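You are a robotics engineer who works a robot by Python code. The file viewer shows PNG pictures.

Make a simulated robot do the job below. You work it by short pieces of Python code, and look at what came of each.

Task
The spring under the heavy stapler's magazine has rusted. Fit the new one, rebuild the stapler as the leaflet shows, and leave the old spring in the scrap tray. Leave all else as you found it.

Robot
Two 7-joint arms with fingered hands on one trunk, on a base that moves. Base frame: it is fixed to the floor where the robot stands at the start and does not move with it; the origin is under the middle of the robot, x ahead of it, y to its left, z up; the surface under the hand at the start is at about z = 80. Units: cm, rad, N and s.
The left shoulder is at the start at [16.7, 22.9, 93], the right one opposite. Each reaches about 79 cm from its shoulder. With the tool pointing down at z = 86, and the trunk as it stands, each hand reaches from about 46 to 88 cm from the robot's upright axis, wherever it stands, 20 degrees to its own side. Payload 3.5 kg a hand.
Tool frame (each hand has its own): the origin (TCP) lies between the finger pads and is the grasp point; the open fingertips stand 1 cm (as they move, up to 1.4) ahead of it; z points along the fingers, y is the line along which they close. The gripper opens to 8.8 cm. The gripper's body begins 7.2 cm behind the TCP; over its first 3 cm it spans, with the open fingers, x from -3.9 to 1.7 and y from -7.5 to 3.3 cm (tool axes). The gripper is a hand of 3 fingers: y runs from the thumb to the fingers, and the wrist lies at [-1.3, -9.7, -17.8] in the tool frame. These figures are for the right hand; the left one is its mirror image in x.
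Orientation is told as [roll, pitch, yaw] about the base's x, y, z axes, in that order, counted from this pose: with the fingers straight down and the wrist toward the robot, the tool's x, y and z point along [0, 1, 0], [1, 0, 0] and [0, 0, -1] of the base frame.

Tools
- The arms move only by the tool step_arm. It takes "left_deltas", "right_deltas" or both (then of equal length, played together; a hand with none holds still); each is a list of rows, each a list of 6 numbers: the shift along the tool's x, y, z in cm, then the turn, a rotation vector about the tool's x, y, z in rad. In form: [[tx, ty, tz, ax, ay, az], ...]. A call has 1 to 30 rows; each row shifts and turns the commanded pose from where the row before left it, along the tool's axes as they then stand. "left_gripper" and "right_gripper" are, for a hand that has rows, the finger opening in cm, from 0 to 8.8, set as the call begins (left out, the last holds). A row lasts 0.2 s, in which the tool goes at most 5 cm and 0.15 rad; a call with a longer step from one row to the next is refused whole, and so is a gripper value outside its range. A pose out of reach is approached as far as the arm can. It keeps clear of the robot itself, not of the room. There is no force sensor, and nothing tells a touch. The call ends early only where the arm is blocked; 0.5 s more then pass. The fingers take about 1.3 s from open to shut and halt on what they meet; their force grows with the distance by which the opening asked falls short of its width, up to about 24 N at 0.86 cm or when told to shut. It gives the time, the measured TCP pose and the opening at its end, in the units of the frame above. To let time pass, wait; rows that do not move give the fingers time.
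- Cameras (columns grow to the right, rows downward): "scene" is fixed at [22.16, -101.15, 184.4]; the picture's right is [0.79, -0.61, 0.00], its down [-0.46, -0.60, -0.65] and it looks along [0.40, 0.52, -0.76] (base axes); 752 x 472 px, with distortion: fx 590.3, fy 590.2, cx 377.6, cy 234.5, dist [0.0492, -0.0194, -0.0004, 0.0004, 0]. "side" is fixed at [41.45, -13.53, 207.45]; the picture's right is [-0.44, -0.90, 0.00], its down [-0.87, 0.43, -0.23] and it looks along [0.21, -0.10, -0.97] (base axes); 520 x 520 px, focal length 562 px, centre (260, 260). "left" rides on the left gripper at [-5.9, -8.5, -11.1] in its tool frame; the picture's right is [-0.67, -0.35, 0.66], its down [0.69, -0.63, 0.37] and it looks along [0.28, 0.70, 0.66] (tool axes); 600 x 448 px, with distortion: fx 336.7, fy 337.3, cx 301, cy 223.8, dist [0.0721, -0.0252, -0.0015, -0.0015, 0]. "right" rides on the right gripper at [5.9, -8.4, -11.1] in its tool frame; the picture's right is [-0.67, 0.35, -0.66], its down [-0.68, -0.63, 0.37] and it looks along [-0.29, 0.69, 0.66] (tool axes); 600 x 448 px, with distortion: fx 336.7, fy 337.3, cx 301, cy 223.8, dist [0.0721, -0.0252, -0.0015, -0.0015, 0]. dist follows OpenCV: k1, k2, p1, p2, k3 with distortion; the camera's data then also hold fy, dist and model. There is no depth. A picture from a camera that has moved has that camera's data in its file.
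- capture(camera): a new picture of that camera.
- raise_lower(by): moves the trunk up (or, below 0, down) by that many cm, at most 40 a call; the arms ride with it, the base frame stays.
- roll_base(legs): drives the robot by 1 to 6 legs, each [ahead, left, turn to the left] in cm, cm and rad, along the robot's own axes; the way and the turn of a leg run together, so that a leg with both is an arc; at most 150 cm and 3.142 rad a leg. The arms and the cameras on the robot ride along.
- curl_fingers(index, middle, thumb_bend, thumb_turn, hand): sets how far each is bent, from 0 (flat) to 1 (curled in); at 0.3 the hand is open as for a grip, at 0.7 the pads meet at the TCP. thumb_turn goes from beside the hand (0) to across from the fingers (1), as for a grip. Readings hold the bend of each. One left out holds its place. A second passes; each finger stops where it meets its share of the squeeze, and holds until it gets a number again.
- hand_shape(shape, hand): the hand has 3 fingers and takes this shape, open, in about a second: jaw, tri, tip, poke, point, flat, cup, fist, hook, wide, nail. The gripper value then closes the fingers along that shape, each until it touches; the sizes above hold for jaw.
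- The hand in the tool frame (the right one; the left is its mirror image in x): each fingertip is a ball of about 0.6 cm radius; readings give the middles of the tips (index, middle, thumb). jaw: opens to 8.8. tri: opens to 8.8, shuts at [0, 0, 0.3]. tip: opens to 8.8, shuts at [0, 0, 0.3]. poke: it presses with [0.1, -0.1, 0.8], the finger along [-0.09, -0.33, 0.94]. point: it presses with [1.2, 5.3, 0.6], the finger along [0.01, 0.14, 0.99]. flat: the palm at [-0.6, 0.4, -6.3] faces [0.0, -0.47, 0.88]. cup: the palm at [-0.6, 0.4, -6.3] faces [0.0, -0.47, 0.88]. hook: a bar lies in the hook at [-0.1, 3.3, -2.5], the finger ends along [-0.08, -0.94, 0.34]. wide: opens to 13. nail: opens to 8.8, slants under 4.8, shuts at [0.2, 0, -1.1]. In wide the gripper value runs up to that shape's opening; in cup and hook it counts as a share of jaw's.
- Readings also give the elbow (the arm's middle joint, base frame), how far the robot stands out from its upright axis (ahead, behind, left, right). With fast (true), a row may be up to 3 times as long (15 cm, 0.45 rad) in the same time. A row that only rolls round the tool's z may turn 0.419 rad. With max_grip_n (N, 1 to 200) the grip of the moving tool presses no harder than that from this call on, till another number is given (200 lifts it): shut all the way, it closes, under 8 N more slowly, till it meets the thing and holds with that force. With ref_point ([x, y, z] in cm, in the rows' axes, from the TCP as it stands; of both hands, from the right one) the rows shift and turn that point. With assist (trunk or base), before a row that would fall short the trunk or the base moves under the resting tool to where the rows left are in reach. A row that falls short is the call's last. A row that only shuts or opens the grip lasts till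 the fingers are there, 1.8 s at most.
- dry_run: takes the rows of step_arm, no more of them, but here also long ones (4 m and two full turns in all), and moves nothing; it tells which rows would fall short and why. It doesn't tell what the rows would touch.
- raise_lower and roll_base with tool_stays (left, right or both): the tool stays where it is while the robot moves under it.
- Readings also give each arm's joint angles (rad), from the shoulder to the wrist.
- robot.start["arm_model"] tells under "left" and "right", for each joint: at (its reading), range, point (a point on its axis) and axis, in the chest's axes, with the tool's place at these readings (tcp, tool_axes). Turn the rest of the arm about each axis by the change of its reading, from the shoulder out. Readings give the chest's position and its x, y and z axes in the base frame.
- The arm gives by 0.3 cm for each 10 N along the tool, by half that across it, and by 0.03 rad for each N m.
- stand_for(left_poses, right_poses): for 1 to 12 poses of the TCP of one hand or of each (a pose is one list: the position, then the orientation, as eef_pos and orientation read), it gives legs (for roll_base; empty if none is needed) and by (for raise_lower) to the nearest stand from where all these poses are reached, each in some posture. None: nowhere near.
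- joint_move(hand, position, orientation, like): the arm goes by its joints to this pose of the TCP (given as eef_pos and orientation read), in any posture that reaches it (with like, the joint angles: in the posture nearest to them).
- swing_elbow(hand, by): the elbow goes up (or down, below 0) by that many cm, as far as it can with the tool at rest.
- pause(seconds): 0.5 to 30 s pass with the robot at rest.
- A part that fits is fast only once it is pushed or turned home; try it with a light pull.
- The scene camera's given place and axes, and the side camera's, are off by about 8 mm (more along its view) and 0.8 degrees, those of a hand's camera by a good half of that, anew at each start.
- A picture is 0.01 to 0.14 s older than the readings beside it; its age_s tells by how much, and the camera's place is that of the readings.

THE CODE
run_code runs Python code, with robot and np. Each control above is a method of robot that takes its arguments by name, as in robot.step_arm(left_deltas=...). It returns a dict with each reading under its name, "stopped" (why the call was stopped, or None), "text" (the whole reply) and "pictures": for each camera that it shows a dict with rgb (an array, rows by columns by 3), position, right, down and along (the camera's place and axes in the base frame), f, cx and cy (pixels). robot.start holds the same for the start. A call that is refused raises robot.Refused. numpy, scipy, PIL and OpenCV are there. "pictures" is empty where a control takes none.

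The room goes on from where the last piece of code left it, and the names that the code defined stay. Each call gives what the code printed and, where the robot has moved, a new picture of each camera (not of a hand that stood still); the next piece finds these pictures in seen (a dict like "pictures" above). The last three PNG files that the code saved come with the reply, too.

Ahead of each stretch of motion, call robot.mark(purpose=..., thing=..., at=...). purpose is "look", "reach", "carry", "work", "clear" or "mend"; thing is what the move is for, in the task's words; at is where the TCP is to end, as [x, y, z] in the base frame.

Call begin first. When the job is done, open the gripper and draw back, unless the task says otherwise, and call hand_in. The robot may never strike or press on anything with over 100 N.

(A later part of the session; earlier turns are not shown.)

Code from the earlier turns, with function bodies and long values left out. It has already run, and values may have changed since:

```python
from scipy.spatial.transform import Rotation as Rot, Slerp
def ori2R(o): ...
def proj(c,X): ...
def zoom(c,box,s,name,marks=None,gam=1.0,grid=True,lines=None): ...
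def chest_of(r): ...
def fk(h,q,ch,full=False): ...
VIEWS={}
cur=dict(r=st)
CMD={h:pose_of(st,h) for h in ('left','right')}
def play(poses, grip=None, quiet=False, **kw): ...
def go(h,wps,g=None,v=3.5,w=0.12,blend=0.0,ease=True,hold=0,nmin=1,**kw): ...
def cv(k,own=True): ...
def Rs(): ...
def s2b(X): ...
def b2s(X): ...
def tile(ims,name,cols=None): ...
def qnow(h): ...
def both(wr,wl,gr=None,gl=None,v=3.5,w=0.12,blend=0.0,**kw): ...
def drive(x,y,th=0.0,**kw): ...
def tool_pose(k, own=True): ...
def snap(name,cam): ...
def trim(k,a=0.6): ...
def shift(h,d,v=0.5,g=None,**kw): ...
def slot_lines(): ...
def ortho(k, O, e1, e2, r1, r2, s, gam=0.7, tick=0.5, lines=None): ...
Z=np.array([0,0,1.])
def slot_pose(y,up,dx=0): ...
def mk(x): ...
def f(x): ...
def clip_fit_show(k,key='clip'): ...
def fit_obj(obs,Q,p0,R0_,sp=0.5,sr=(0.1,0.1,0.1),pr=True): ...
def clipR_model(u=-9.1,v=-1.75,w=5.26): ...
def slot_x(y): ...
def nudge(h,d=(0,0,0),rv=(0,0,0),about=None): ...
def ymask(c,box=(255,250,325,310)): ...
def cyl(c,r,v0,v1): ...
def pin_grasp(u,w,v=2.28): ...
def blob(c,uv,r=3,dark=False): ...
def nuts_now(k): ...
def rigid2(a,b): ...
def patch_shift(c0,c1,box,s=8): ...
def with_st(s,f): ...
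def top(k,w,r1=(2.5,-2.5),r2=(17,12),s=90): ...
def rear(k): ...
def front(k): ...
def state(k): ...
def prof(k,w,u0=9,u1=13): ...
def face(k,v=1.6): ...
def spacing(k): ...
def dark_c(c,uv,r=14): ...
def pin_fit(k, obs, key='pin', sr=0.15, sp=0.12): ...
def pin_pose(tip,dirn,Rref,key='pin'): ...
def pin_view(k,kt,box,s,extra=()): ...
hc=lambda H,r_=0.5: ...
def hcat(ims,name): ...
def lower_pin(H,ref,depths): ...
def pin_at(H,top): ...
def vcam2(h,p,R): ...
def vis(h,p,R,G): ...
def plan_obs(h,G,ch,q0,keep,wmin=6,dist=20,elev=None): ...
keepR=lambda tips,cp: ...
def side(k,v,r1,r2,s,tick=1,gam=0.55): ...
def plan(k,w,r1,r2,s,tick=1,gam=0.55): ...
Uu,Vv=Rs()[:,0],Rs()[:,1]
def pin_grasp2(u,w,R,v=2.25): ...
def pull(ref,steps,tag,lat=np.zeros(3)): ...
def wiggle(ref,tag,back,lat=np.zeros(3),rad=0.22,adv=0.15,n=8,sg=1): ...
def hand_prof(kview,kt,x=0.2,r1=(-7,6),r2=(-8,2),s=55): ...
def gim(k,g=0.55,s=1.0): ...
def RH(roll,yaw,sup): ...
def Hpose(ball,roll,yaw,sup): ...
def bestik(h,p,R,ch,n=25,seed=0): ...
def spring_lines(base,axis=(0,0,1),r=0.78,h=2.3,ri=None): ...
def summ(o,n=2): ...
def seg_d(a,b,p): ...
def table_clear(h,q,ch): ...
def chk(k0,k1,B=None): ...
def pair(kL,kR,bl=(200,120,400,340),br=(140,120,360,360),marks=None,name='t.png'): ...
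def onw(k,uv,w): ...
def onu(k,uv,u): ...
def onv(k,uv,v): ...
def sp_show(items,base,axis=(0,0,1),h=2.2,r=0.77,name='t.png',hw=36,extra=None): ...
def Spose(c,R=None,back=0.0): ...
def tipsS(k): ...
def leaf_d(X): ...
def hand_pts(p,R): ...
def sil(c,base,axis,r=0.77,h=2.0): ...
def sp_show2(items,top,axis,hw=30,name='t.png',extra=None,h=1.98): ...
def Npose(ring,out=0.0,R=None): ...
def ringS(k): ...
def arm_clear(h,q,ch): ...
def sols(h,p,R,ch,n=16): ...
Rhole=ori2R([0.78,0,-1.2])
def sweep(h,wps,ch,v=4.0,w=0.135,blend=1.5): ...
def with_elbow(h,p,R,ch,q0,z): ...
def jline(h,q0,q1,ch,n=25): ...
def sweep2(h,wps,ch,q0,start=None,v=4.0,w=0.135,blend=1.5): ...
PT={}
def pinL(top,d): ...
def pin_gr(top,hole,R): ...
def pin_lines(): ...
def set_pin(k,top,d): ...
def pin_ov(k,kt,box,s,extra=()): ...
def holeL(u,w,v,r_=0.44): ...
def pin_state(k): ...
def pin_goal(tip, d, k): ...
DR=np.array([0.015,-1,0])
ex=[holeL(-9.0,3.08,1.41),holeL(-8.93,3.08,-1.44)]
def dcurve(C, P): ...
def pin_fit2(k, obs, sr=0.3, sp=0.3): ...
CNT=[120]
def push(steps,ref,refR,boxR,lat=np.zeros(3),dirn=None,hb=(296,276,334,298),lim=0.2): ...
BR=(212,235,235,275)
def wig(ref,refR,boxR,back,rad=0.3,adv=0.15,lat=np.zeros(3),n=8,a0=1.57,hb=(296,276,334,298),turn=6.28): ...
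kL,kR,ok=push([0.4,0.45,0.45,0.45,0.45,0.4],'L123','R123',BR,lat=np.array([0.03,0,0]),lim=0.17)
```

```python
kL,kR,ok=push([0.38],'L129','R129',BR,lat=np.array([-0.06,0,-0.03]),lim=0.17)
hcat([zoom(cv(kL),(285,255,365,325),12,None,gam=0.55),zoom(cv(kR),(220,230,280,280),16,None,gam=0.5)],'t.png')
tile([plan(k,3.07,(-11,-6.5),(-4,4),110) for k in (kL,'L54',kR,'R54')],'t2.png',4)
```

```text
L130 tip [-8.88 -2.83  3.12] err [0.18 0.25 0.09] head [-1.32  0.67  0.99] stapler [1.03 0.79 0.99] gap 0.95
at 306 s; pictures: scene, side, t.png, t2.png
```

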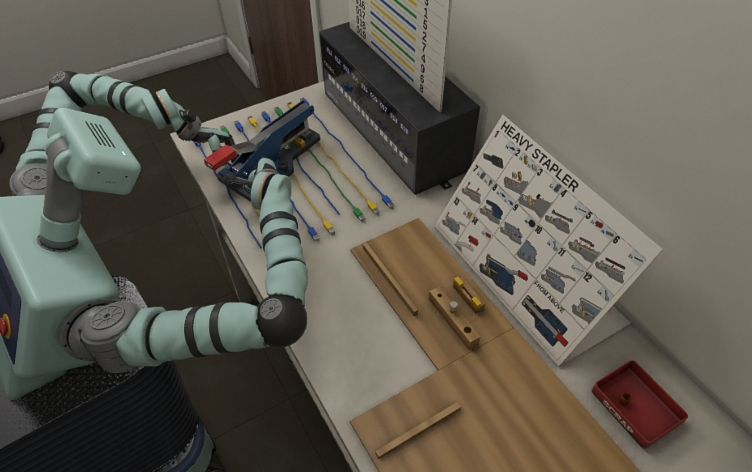

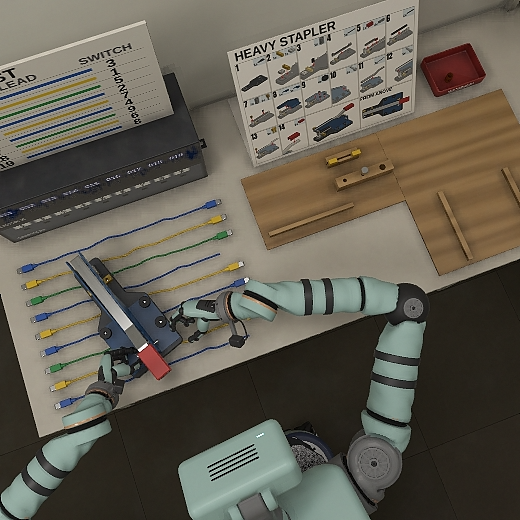

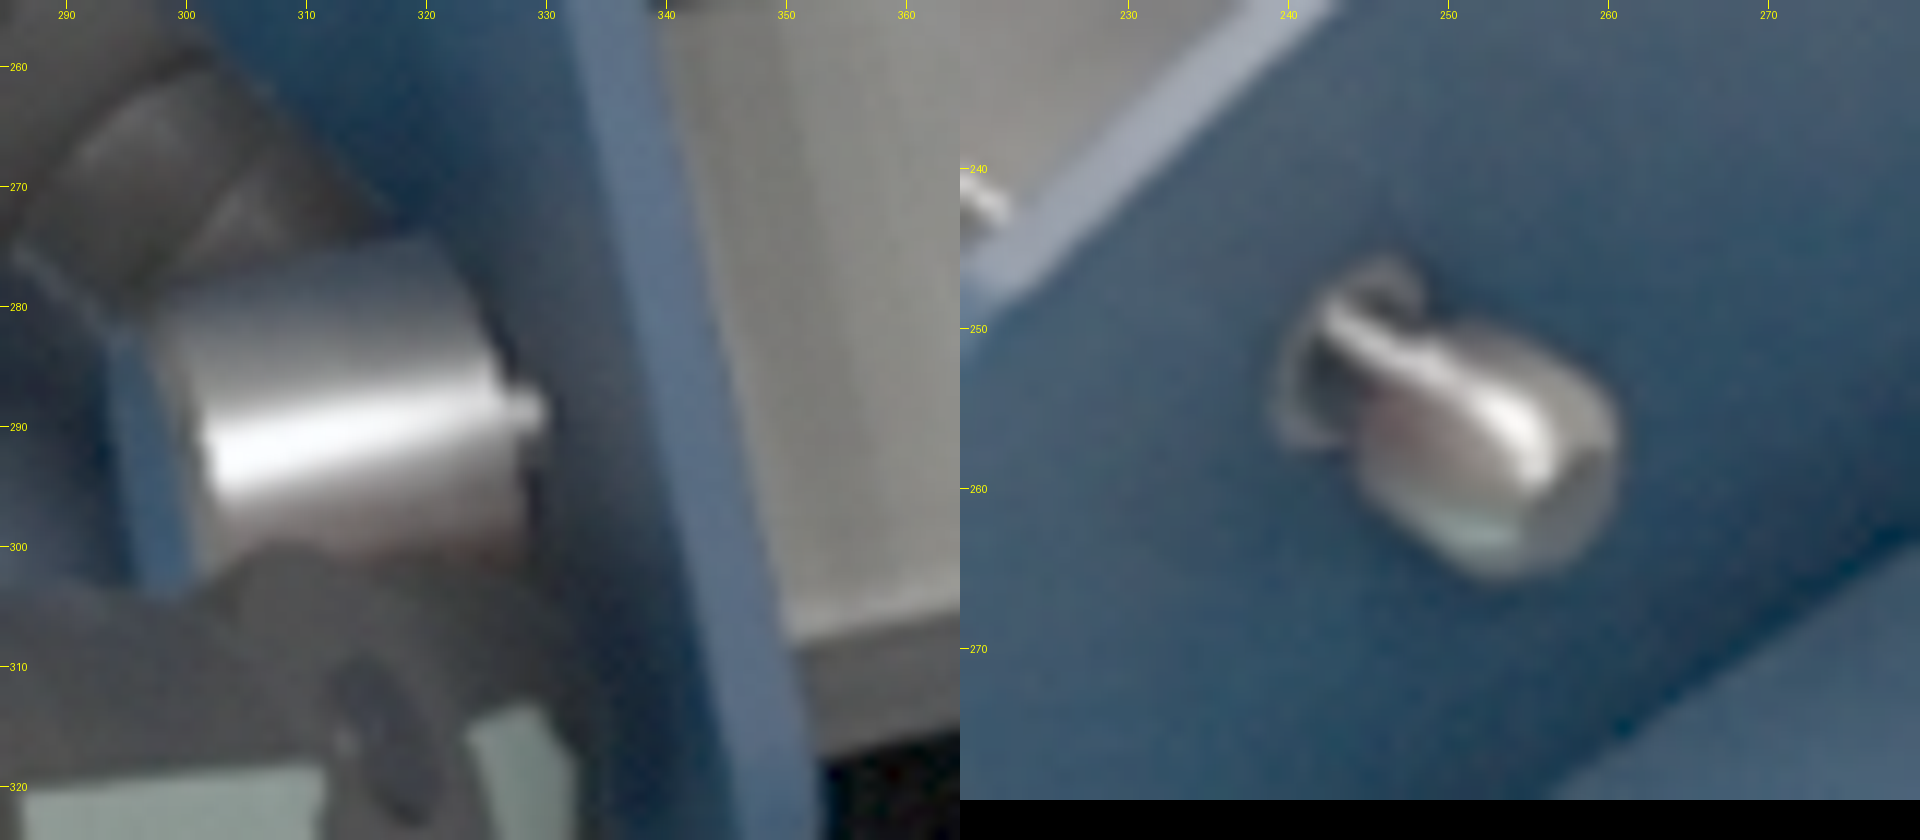

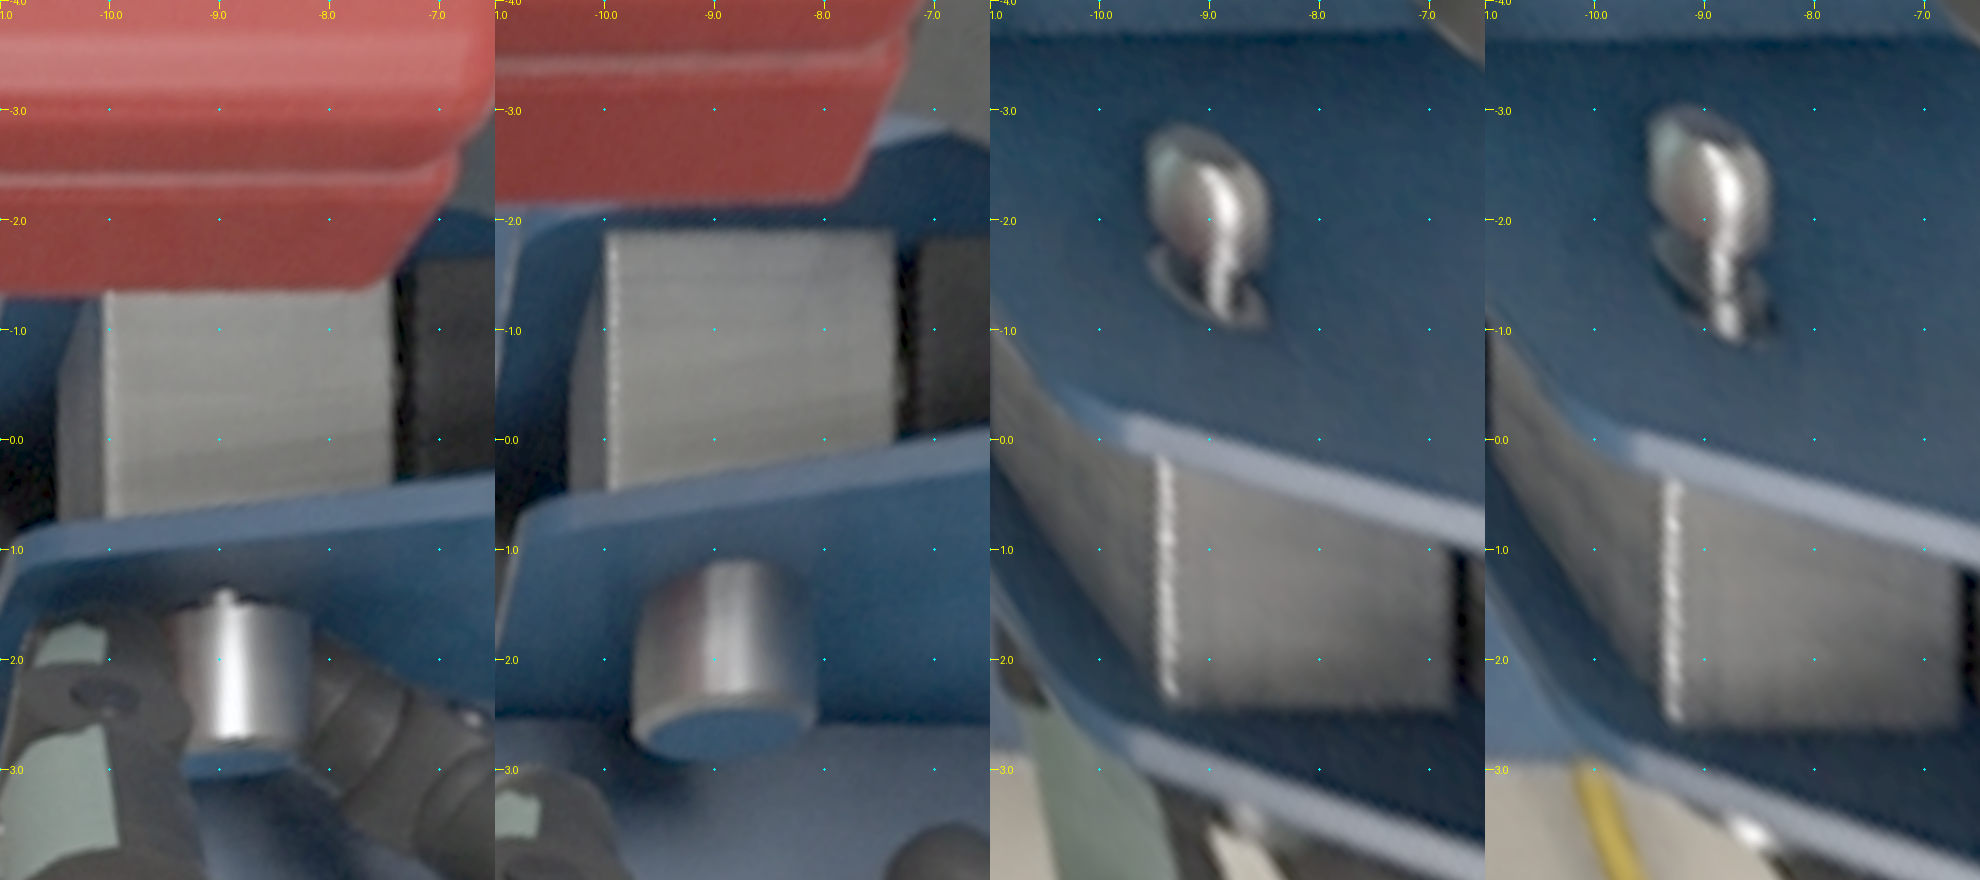

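```python
p,R=CMD['left']; pm=tool_pose(kL)[0]; p=p+Vv*0.25
r=play({'left':[(p,R)]*2},{'left':1.9},quiet=True)
r=go('left',[(p+Vv*1.6,R)],v=0.8,quiet=True)
r=play({'left':[CMD['left']]*3},{'left':0.0})
snap('L131','left'); snap('R131','right'); 
def tipsL(k):
    p,R=tool_pose(k); return b2s(p+np.array(VIEWS[k]['reading']['left_fingertips'])@R.T)
print(tipsL('L131').round(2))
hcat([zoom(cv('L131'),(285,245,385,325),9.5,None,gam=0.55,marks=proj(cv('L131'),s2b(tipsL('L131')))),zoom(cv('R131'),(170,190,280,280),8.5,None,gam=0.5)],'t.png')
```

```text
left p [57.99  7.41 85.21] o [-0.806  0.351  0.31 ] gap 0.01 err [ 0.165 -0.078  0.012] [-0.    -0.001  0.002] q [ 1.817  1.562 -1.012  2.222  1.789 -1.136  2.253]
[[-8.86  3.58  3.01]
 [-8.61  7.69  5.62]
 [-9.56  3.8   3.13]]
at 310 s; pictures: scene, left, side, t.png
```

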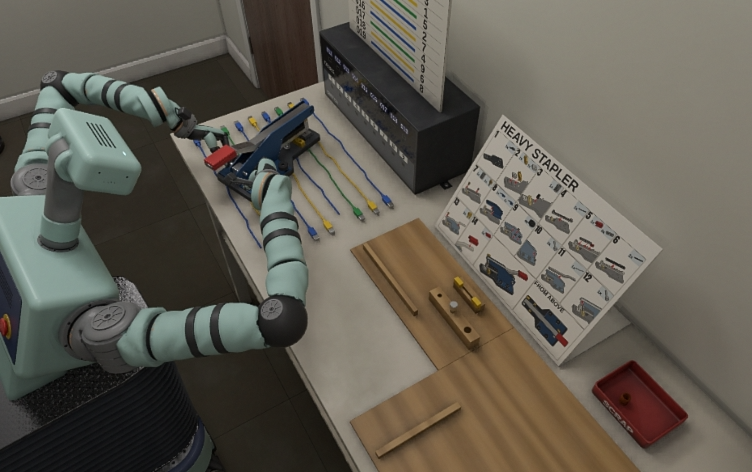

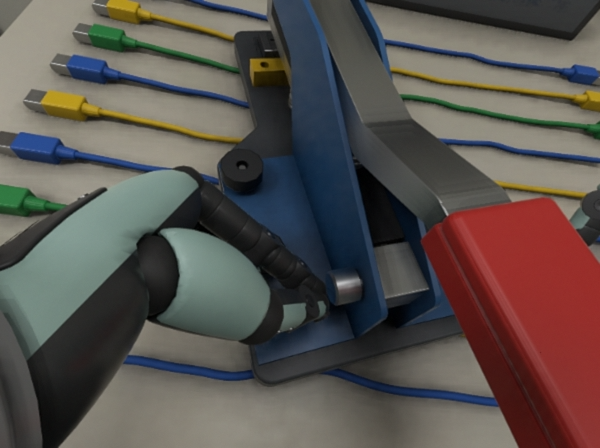

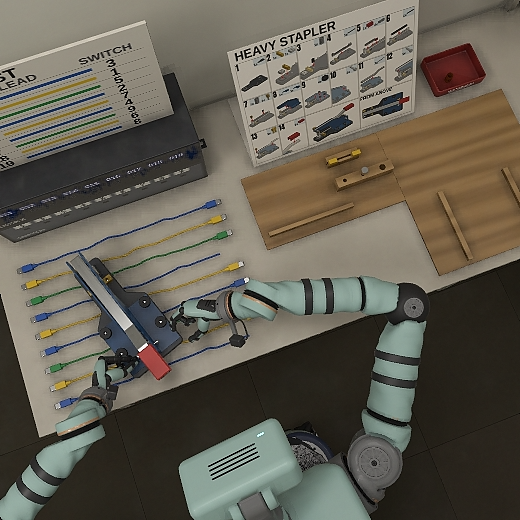

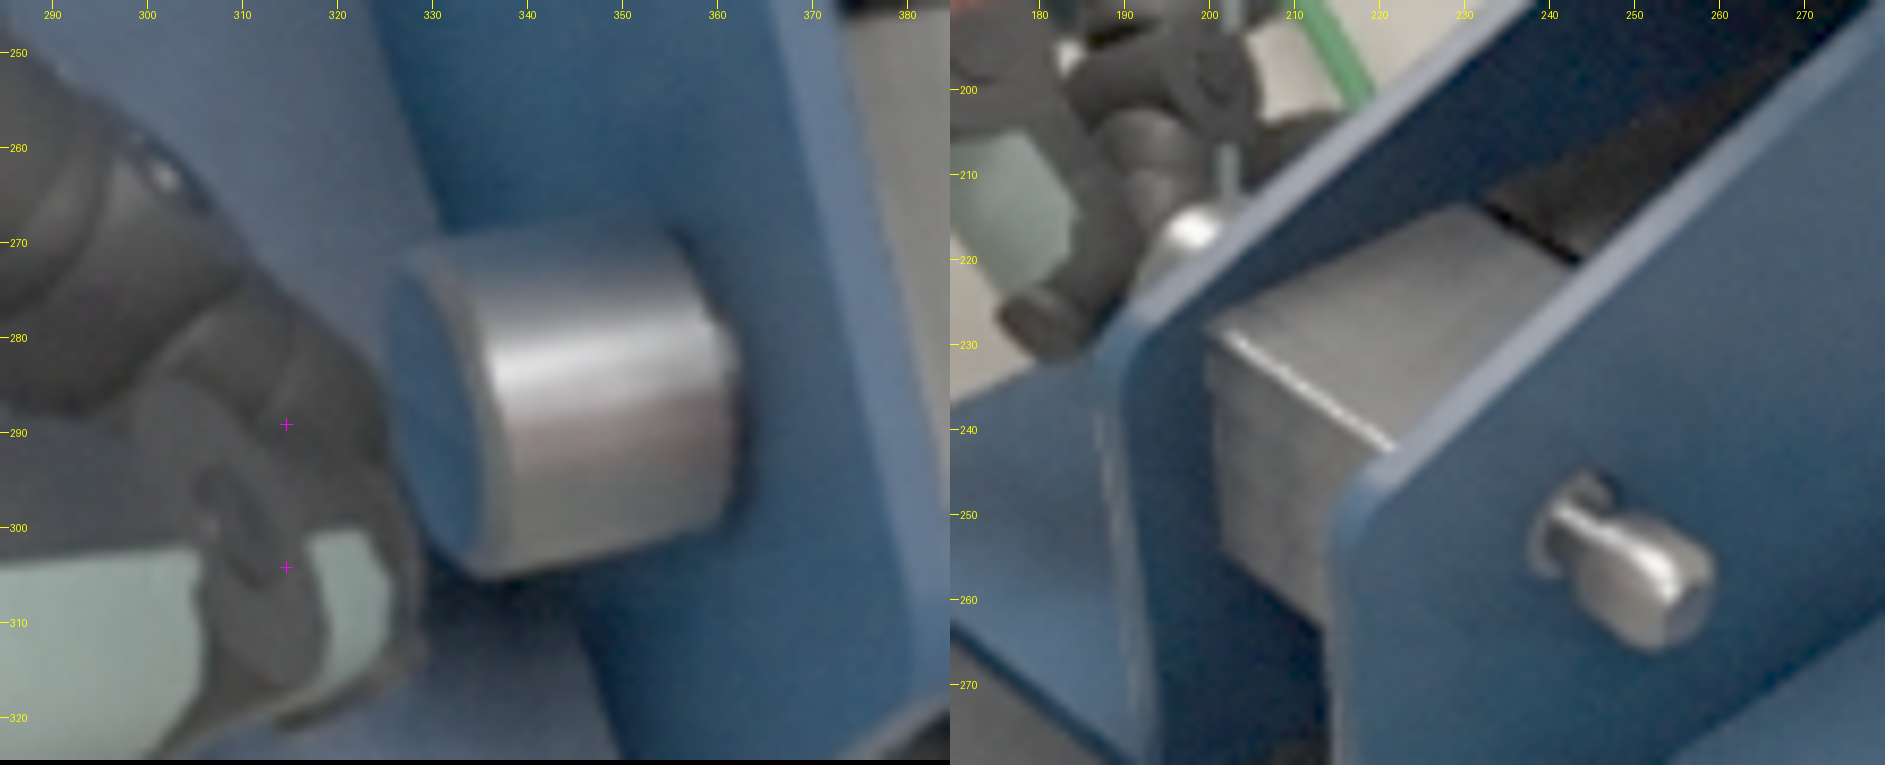

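```python
print(onw('L131',(330.5,288.5),3.08).round(2),onw('L54',proj(cv('L54'),s2b((-8.9,2.7,3.07)))[0],3.07).round(2))
r=shift('left',-Vv*0.55,v=0.2,hold=1)
snap('L132','left'); snap('R132','right'); print(tipsL('L132').round(2),((tool_pose('L132')[0]-CMD['left'][0])@Rs()).round(2))
print('pin',patch_shift(VIEWS['R131'],VIEWS['R132'],(246,250,262,268)),'cheek',patch_shift(VIEWS['R131'],VIEWS['R132'],BR))
hcat([zoom(cv('L132'),(285,245,385,325),9.5,None,gam=0.55),zoom(cv('R132'),(170,190,280,280),8.5,None,gam=0.5)],'t.png')
tile([plan(k,3.07,(-11,-6.5),(-4,4),105) for k in ('L132','L54','R132','R54')],'t2.png',4)
```

```text
[-9.    2.86  3.08] [-8.9   2.7   3.07]
left p [58.11  7.12 85.17] o [-0.806  0.351  0.31 ] gap 0.01 err [ 0.155  0.166 -0.028] [-0.    -0.001  0.002] q [ 1.822  1.548 -1.014  2.22   1.778 -1.143  2.271]
[[-8.86  3.27  2.94]
 [-8.5   7.75  5.84]
 [-9.56  3.49  3.06]] [ 0.17  0.13 -0.07]
pin [3.52 0.98 0.96] cheek [0.28 0.26 0.98]
at 312 s; pictures: scene, left, side, t.png, t2.png
```

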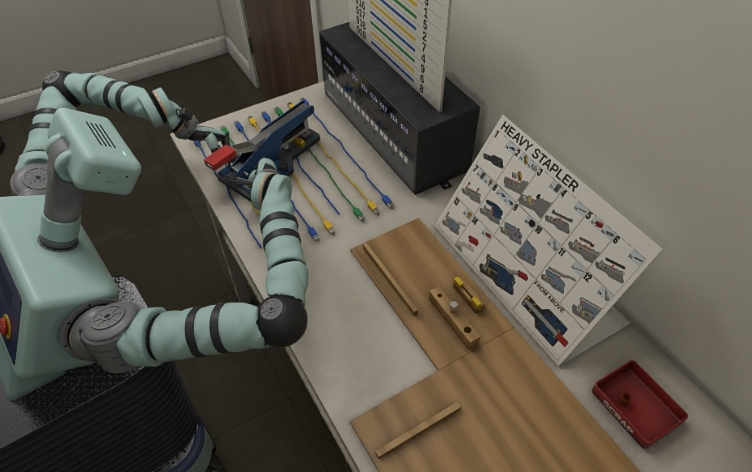

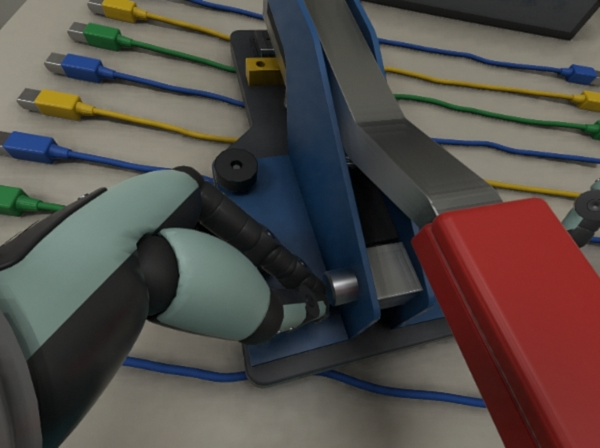

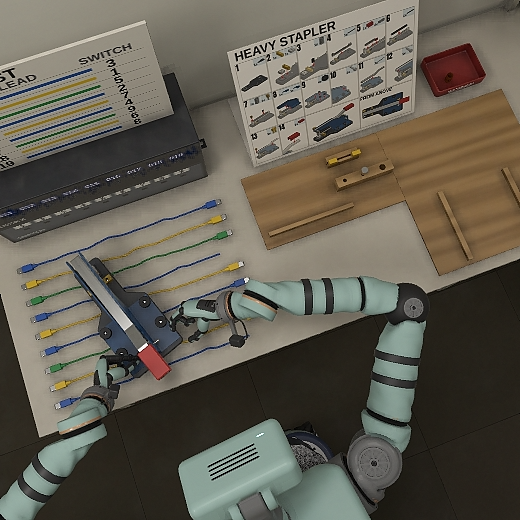

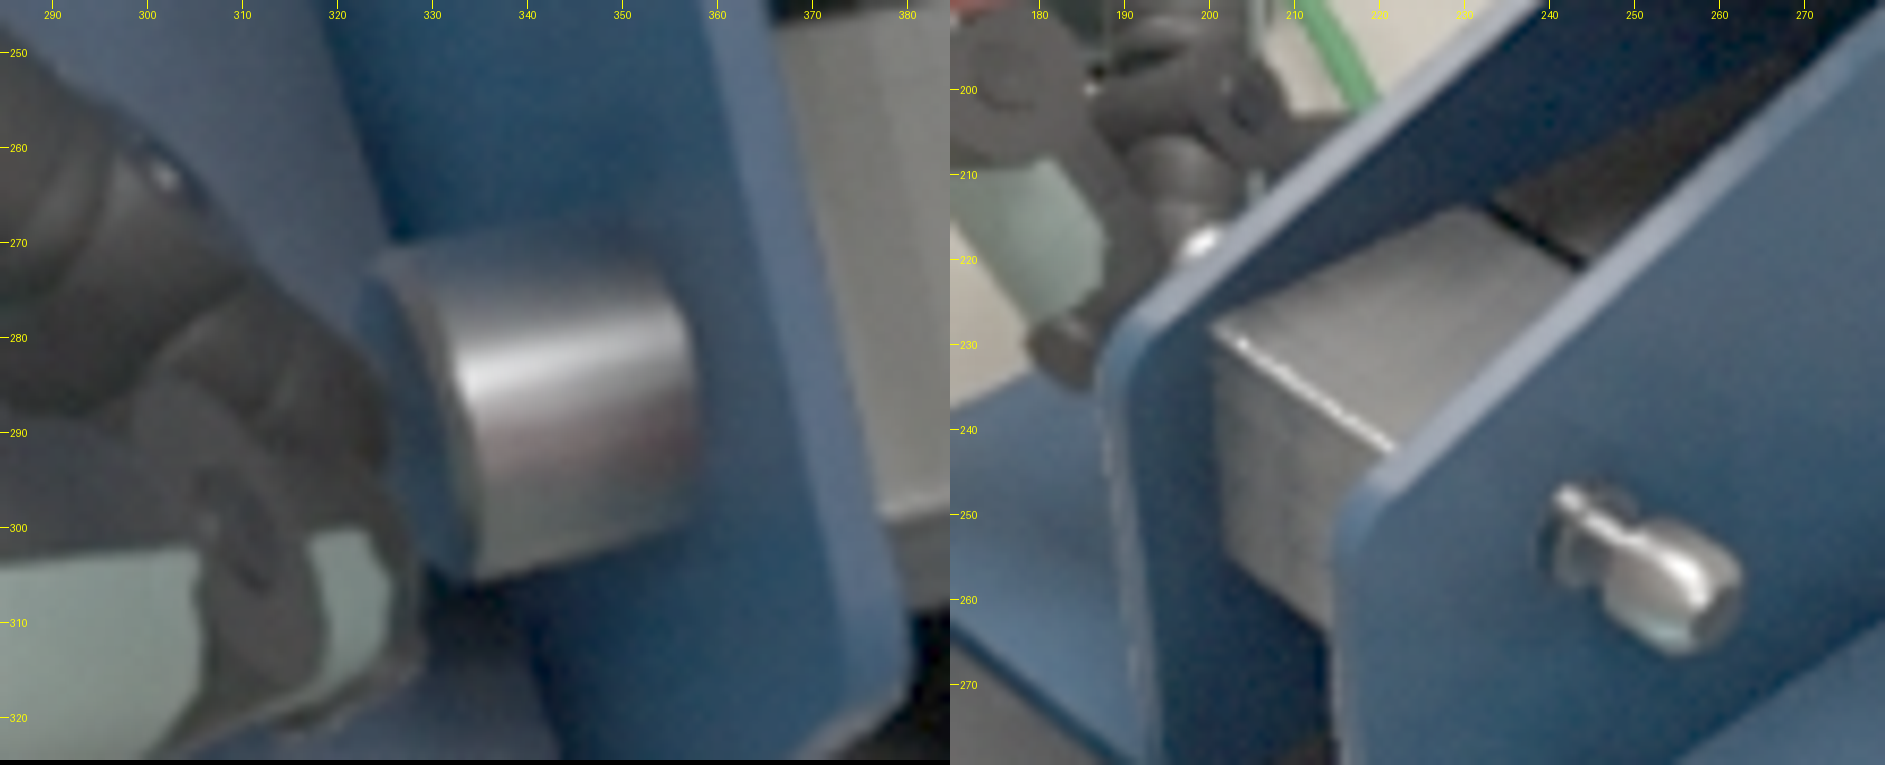

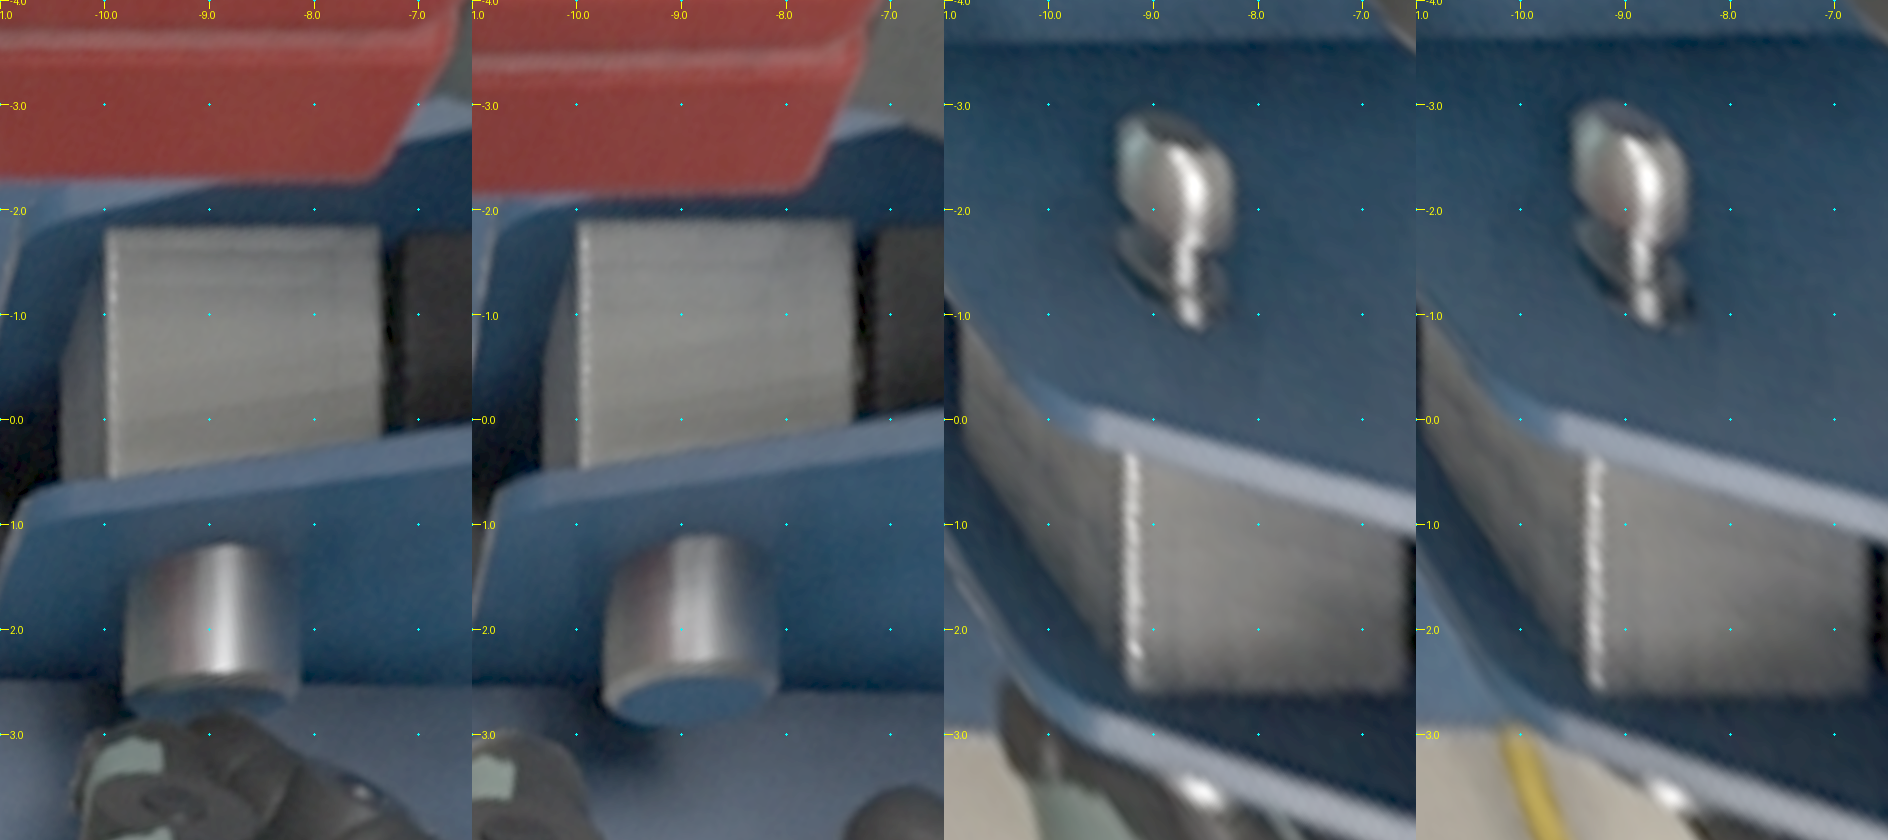

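```python
import inspect
CNT[0]=133
ch=chest_of(cur['r']); p,R=CMD['left']
from scipy.spatial.transform import Slerp
def Rmid(Ra,Rb,t): return Slerp([0,1],Rot.from_matrix([Ra,Rb]))(t).as_matrix()
p1=p+Vv*2.2+Z*0.5; p2=p+Vv*3+Z*4; p3=p2+[0,3,10]
wl=[(p1,R),(p2,R),(p3,Rmid(R,Rhole,0.2)),(np.array([60,6,104.5]),Rmid(R,Rhole,0.5)),(np.array([62.6,-8,103]),Rhole)]
ps,Q=sweep2('left',wl,ch,qnow('left'))
for i in range(0,len(ps),2): print(i,ps[i][0].round(1),fk('left',Q[i],ch,True)[3][3].round(0),Q[i].round(2))
pr,Rr=CMD['right']
wr=[(pr+[0.5,-5,1.5],Rr),(np.array([62,-27,93]),ori2R([0.7,0,0]))]
ps2,Q2=sweep2('right',wr,ch,qnow('right'))
```

```text
20 miss 0.00 clear [21.2 17.7] el [ 46.  22. 102.] end q [ 2.31  0.73 -0.89  1.65  1.71 -1.86  0.52] [ 46.  22. 102.]
0 [57.6  8.5 86. ] [33. 44. 97.] [ 1.81  1.59 -1.    2.21  1.83 -1.13  2.2 ]
2 [57.3 10.8 92.1] [32. 44. 99.] [ 1.93  1.64 -0.95  2.12  2.07 -1.3   2.01]
4 [57.4 11.9 97.5] [ 33.  43. 100.] [ 2.07  1.58 -0.9   1.99  2.21 -1.53  1.81]
6 [ 58.1  10.7 100.8] [ 36.  40. 102.] [ 2.17  1.46 -0.89  1.88  2.22 -1.69  1.65]
8 [ 59.2   8.1 102.9] [ 39.  37. 103.] [ 2.25  1.31 -0.89  1.8   2.18 -1.79  1.5 ]
10 [ 60.1   5.2 104.1] [ 41.  34. 104.] [ 2.3   1.18 -0.89  1.74  2.11 -1.85  1.33]
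12 [ 60.7   2.  104.1] [ 43.  31. 104.] [ 2.32  1.06 -0.89  1.72  2.02 -1.87  1.16]
14 [ 61.4  -1.3 103.7] [ 44.  28. 104.] [ 2.32  0.95 -0.88  1.7   1.92 -1.88  0.97]
16 [ 62.   -4.6 103.4] [ 46.  25. 103.] [ 2.31  0.84 -0.88  1.68  1.82 -1.88  0.76]
18 [ 62.5  -7.5 103.1] [ 46.  22. 103.] [ 2.31  0.75 -0.89  1.66  1.72 -1.86  0.55]
8 miss 0.00 clear [43.7 25.1] el [ 41. -48.  97.] end q [ 2.08  1.74 -1.25  1.92 -1.47  0.96 -2.46] [ 29. -55. 100.]
at 312 s; pictures: none, as the robot has not moved
```

```python
robot.mark(purpose="clear", thing="rear pin", at=[62.6,-8,103])
go('left',[(p+Vv*1.5+Z*0.1,R)],v=1.0,quiet=True)
r=both(wr,wl,gl=2.6,v=4.0,w=0.135,blend=1.5)
print(r['left_elbow'],r['left_joint angles'],r['right_elbow'],r['chest position'])
print(arm_clear('left',qnow('left'),chest_of(r)))
```

```text
right p [ 62.06 -26.96  92.94] o [ 0.697 -0.002  0.001] gap 2.7 err [ 0.06  0.04 -0.06] [-0.003 -0.002  0.001] q [ 2.021  1.74  -1.161  1.936 -1.496  0.991 -2.44 ]
left p [ 62.64  -8.01 102.99] o [ 0.781  0.003 -1.195] gap 2.71 err [ 0.04 -0.01 -0.01] [0.003 0.    0.005] q [ 2.342  0.75  -0.915  1.658  1.731 -1.845  0.527]
[45.95, 21.94, 103.49] [2.342, 0.75, -0.915, 1.658, 1.731, -1.845, 0.527] [28.65, -55.85, 99.48] [12.48, -5.41, 91.19]
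[np.float64(21.9), np.float64(18.5)]
at 318 s; pictures: scene, right, left, side
```

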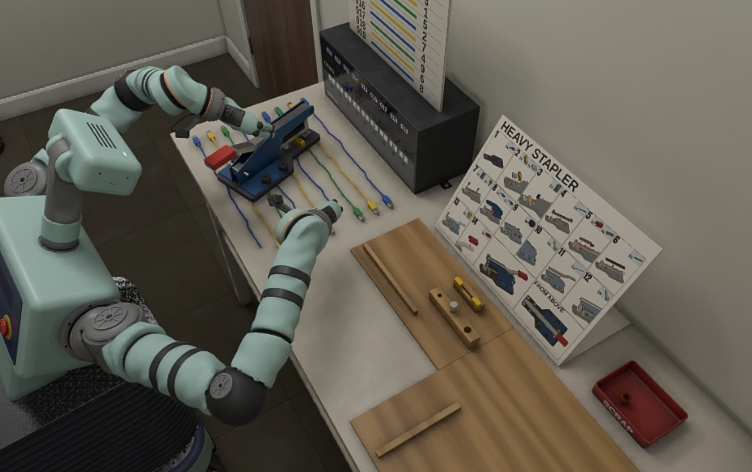

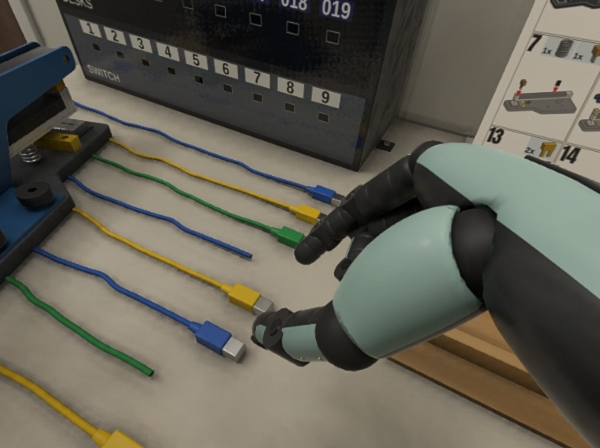

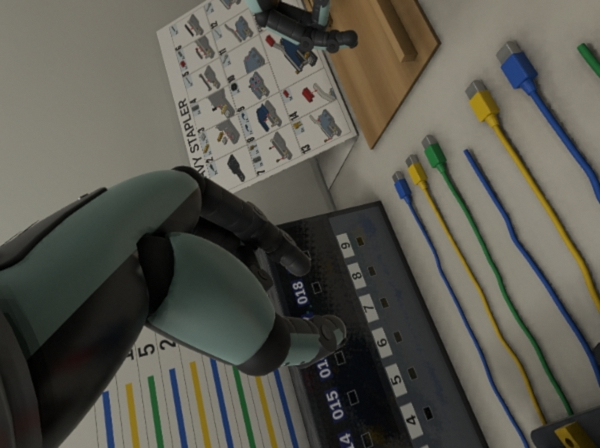

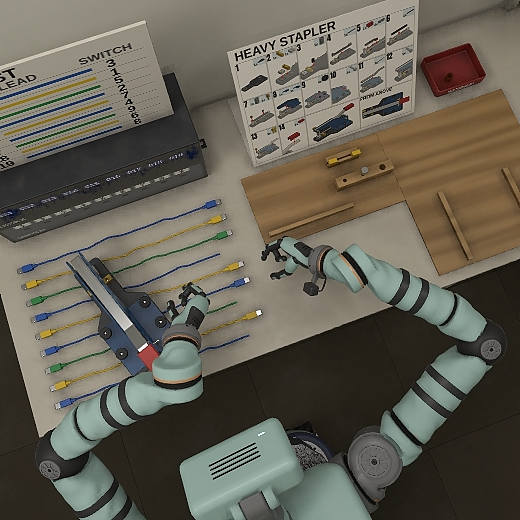

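```python
c0=chest_of(cur['r']); b0=np.array(cur['r']['robot x, y, heading'][:2])
cl=[]
for t in np.linspace(0,1,12):
    d=np.r_[(np.array([12,-47.5])-b0)*t,0]; cl.append(min(arm_clear('left',qnow('left'),(c0[0]+d,c0[1]))))
print(np.round(cl,1))
gp,d=pin_gr(PT['Ftop'],PT['Fhole'],Rhole); print(gp,d)
if min(cl)>8:
    robot.mark(purpose="reach", thing="front pin", at=[float(x) for x in gp])
    r=drive(12,-47.5)
    snap('L133','left'); snap('R133','right'); trim('L133',1); trim('R133',1)
    print(CMD)
```

```text
[18.5 16.5 14.5 12.4 10.4  9.7  9.7 10.8 13.1 16.1 19.4 23. ]
[ 73.462 -57.635  85.758] [-0.    0.02 -1.  ]
base [11.62, -48.37, 0.002] None
trim left [-0.07 -0.01 -0.13] [ 0.2 -0.2  0.9]
trim right [0.03 0.01 0.01] [-0.5  0.3  0.4]
{'left': (array([ 73.155, -50.911, 102.92 ]), array([[ 0.663,  0.364,  0.654],
       [ 0.257, -0.931,  0.258],
       [ 0.703, -0.003, -0.711]])), 'right': (array([ 72.77 , -69.851,  92.982]), array([[ 0.   ,  1.   ,  0.002],
       [ 0.766, -0.002,  0.643],
       [ 0.643,  0.002, -0.766]]))}
at 321 s; pictures: scene, right, left, side
```

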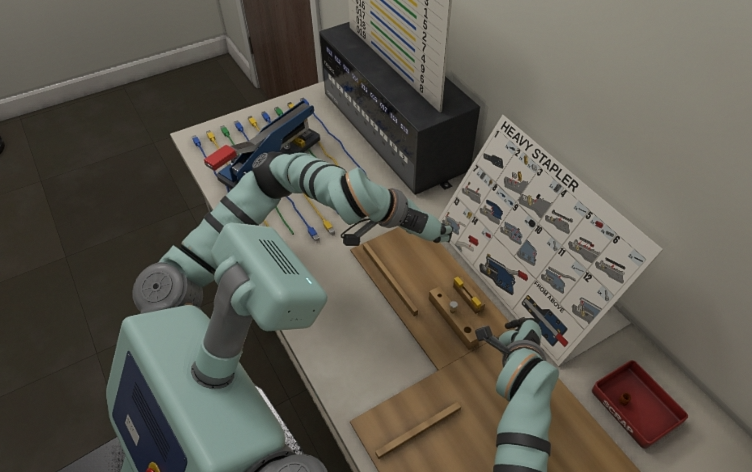

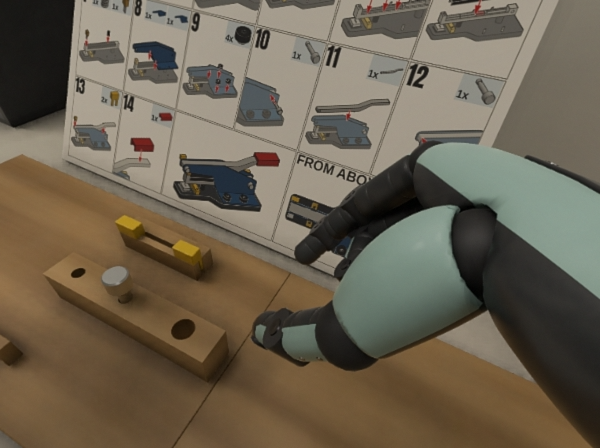

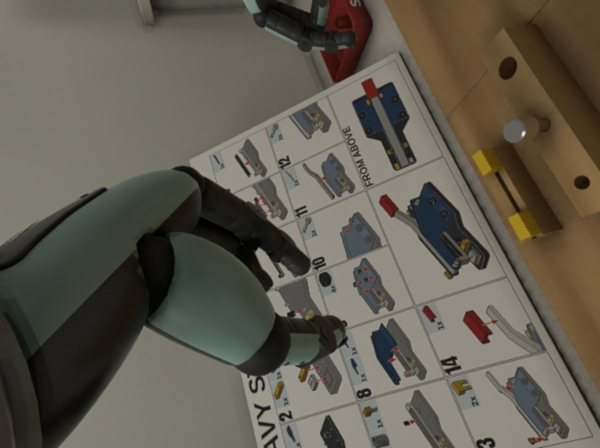

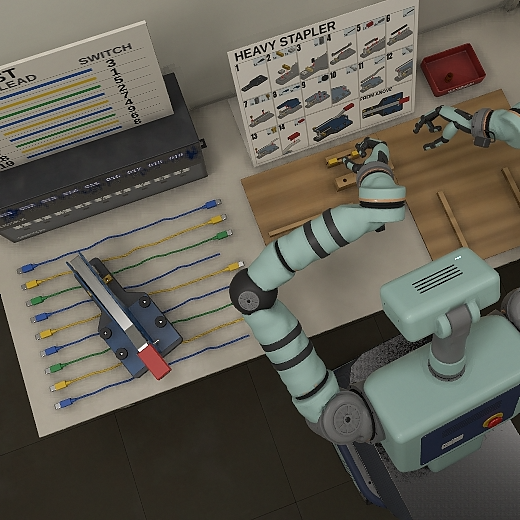

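```python
top=PT['Ftop']; dd=(PT['Fhole']-top)
cL=cv('L133'); cR=cv('R133')
a=zoom(cL,(485,95,575,165),10,None,gam=0.6,lines=[proj(cL,l) for l in pinL(top,dd)[:5]])
b=zoom(cR,(75,250,165,320),10,None,gam=0.6,lines=[proj(cR,l) for l in pinL(top,dd)[:5]])
hcat([a,b],'a.png')
```

```text
at 321 s; pictures: a.png
```

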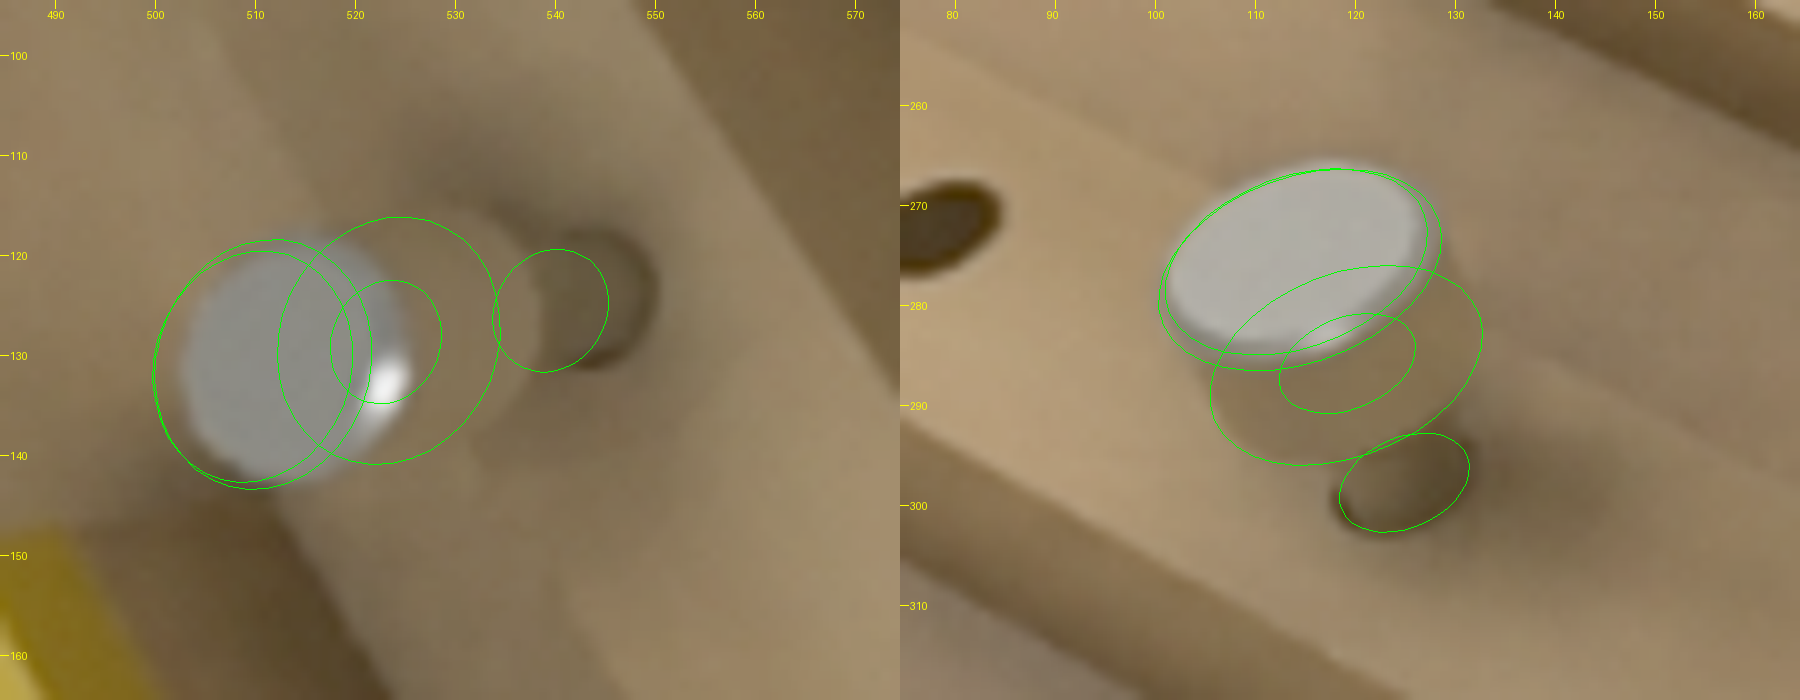

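```python
gp,d=pin_gr(PT['Ftop'],PT['Fhole'],Rhole); gp=gp-d*0.13
ch=chest_of(cur['r'])
wl=[(gp+[0,1.0,7],Rhole),(gp+[0,0,2.6],Rhole)]
ps,Q=sweep2('left',wl,ch,qnow('left'))
if min(min(arm_clear('left',q,ch)) for q in Q)>8:
    r=go('left',wl,v=3.5,blend=1.0,hold=1)
    snap('L134','left'); snap('R134','right')
    cL=cv('L134'); cR=cv('R134'); u,v=proj(cL,[top])[0]; u=int(u); v=int(v)
    a=zoom(cL,(u-35,v-40,u+65,v+40),9,None,gam=0.6,lines=[proj(cL,l) for l in pinL(top,dd)[:5]])
    b=zoom(cR,(65,220,175,320),7,None,gam=0.6,lines=[proj(cR,l) for l in pinL(top,dd)[:5]])
    hcat([a,b],'a.png')
```

```text
6 miss 0.00 clear [23.4 24. ] el [ 57. -21. 102.] end q [ 2.12  0.57 -1.08  1.75  1.35 -1.71  0.69] [ 59. -25.  95.]
left p [ 73.7  -57.7   88.51] o [ 0.78   0.    -1.197] gap 2.71 err [ 0.238 -0.063  0.022] [-0.     0.     0.003] q [ 2.136  0.567 -1.084  1.749  1.358 -1.719  0.7  ]
at 323 s; pictures: scene, left, side, a.png
```

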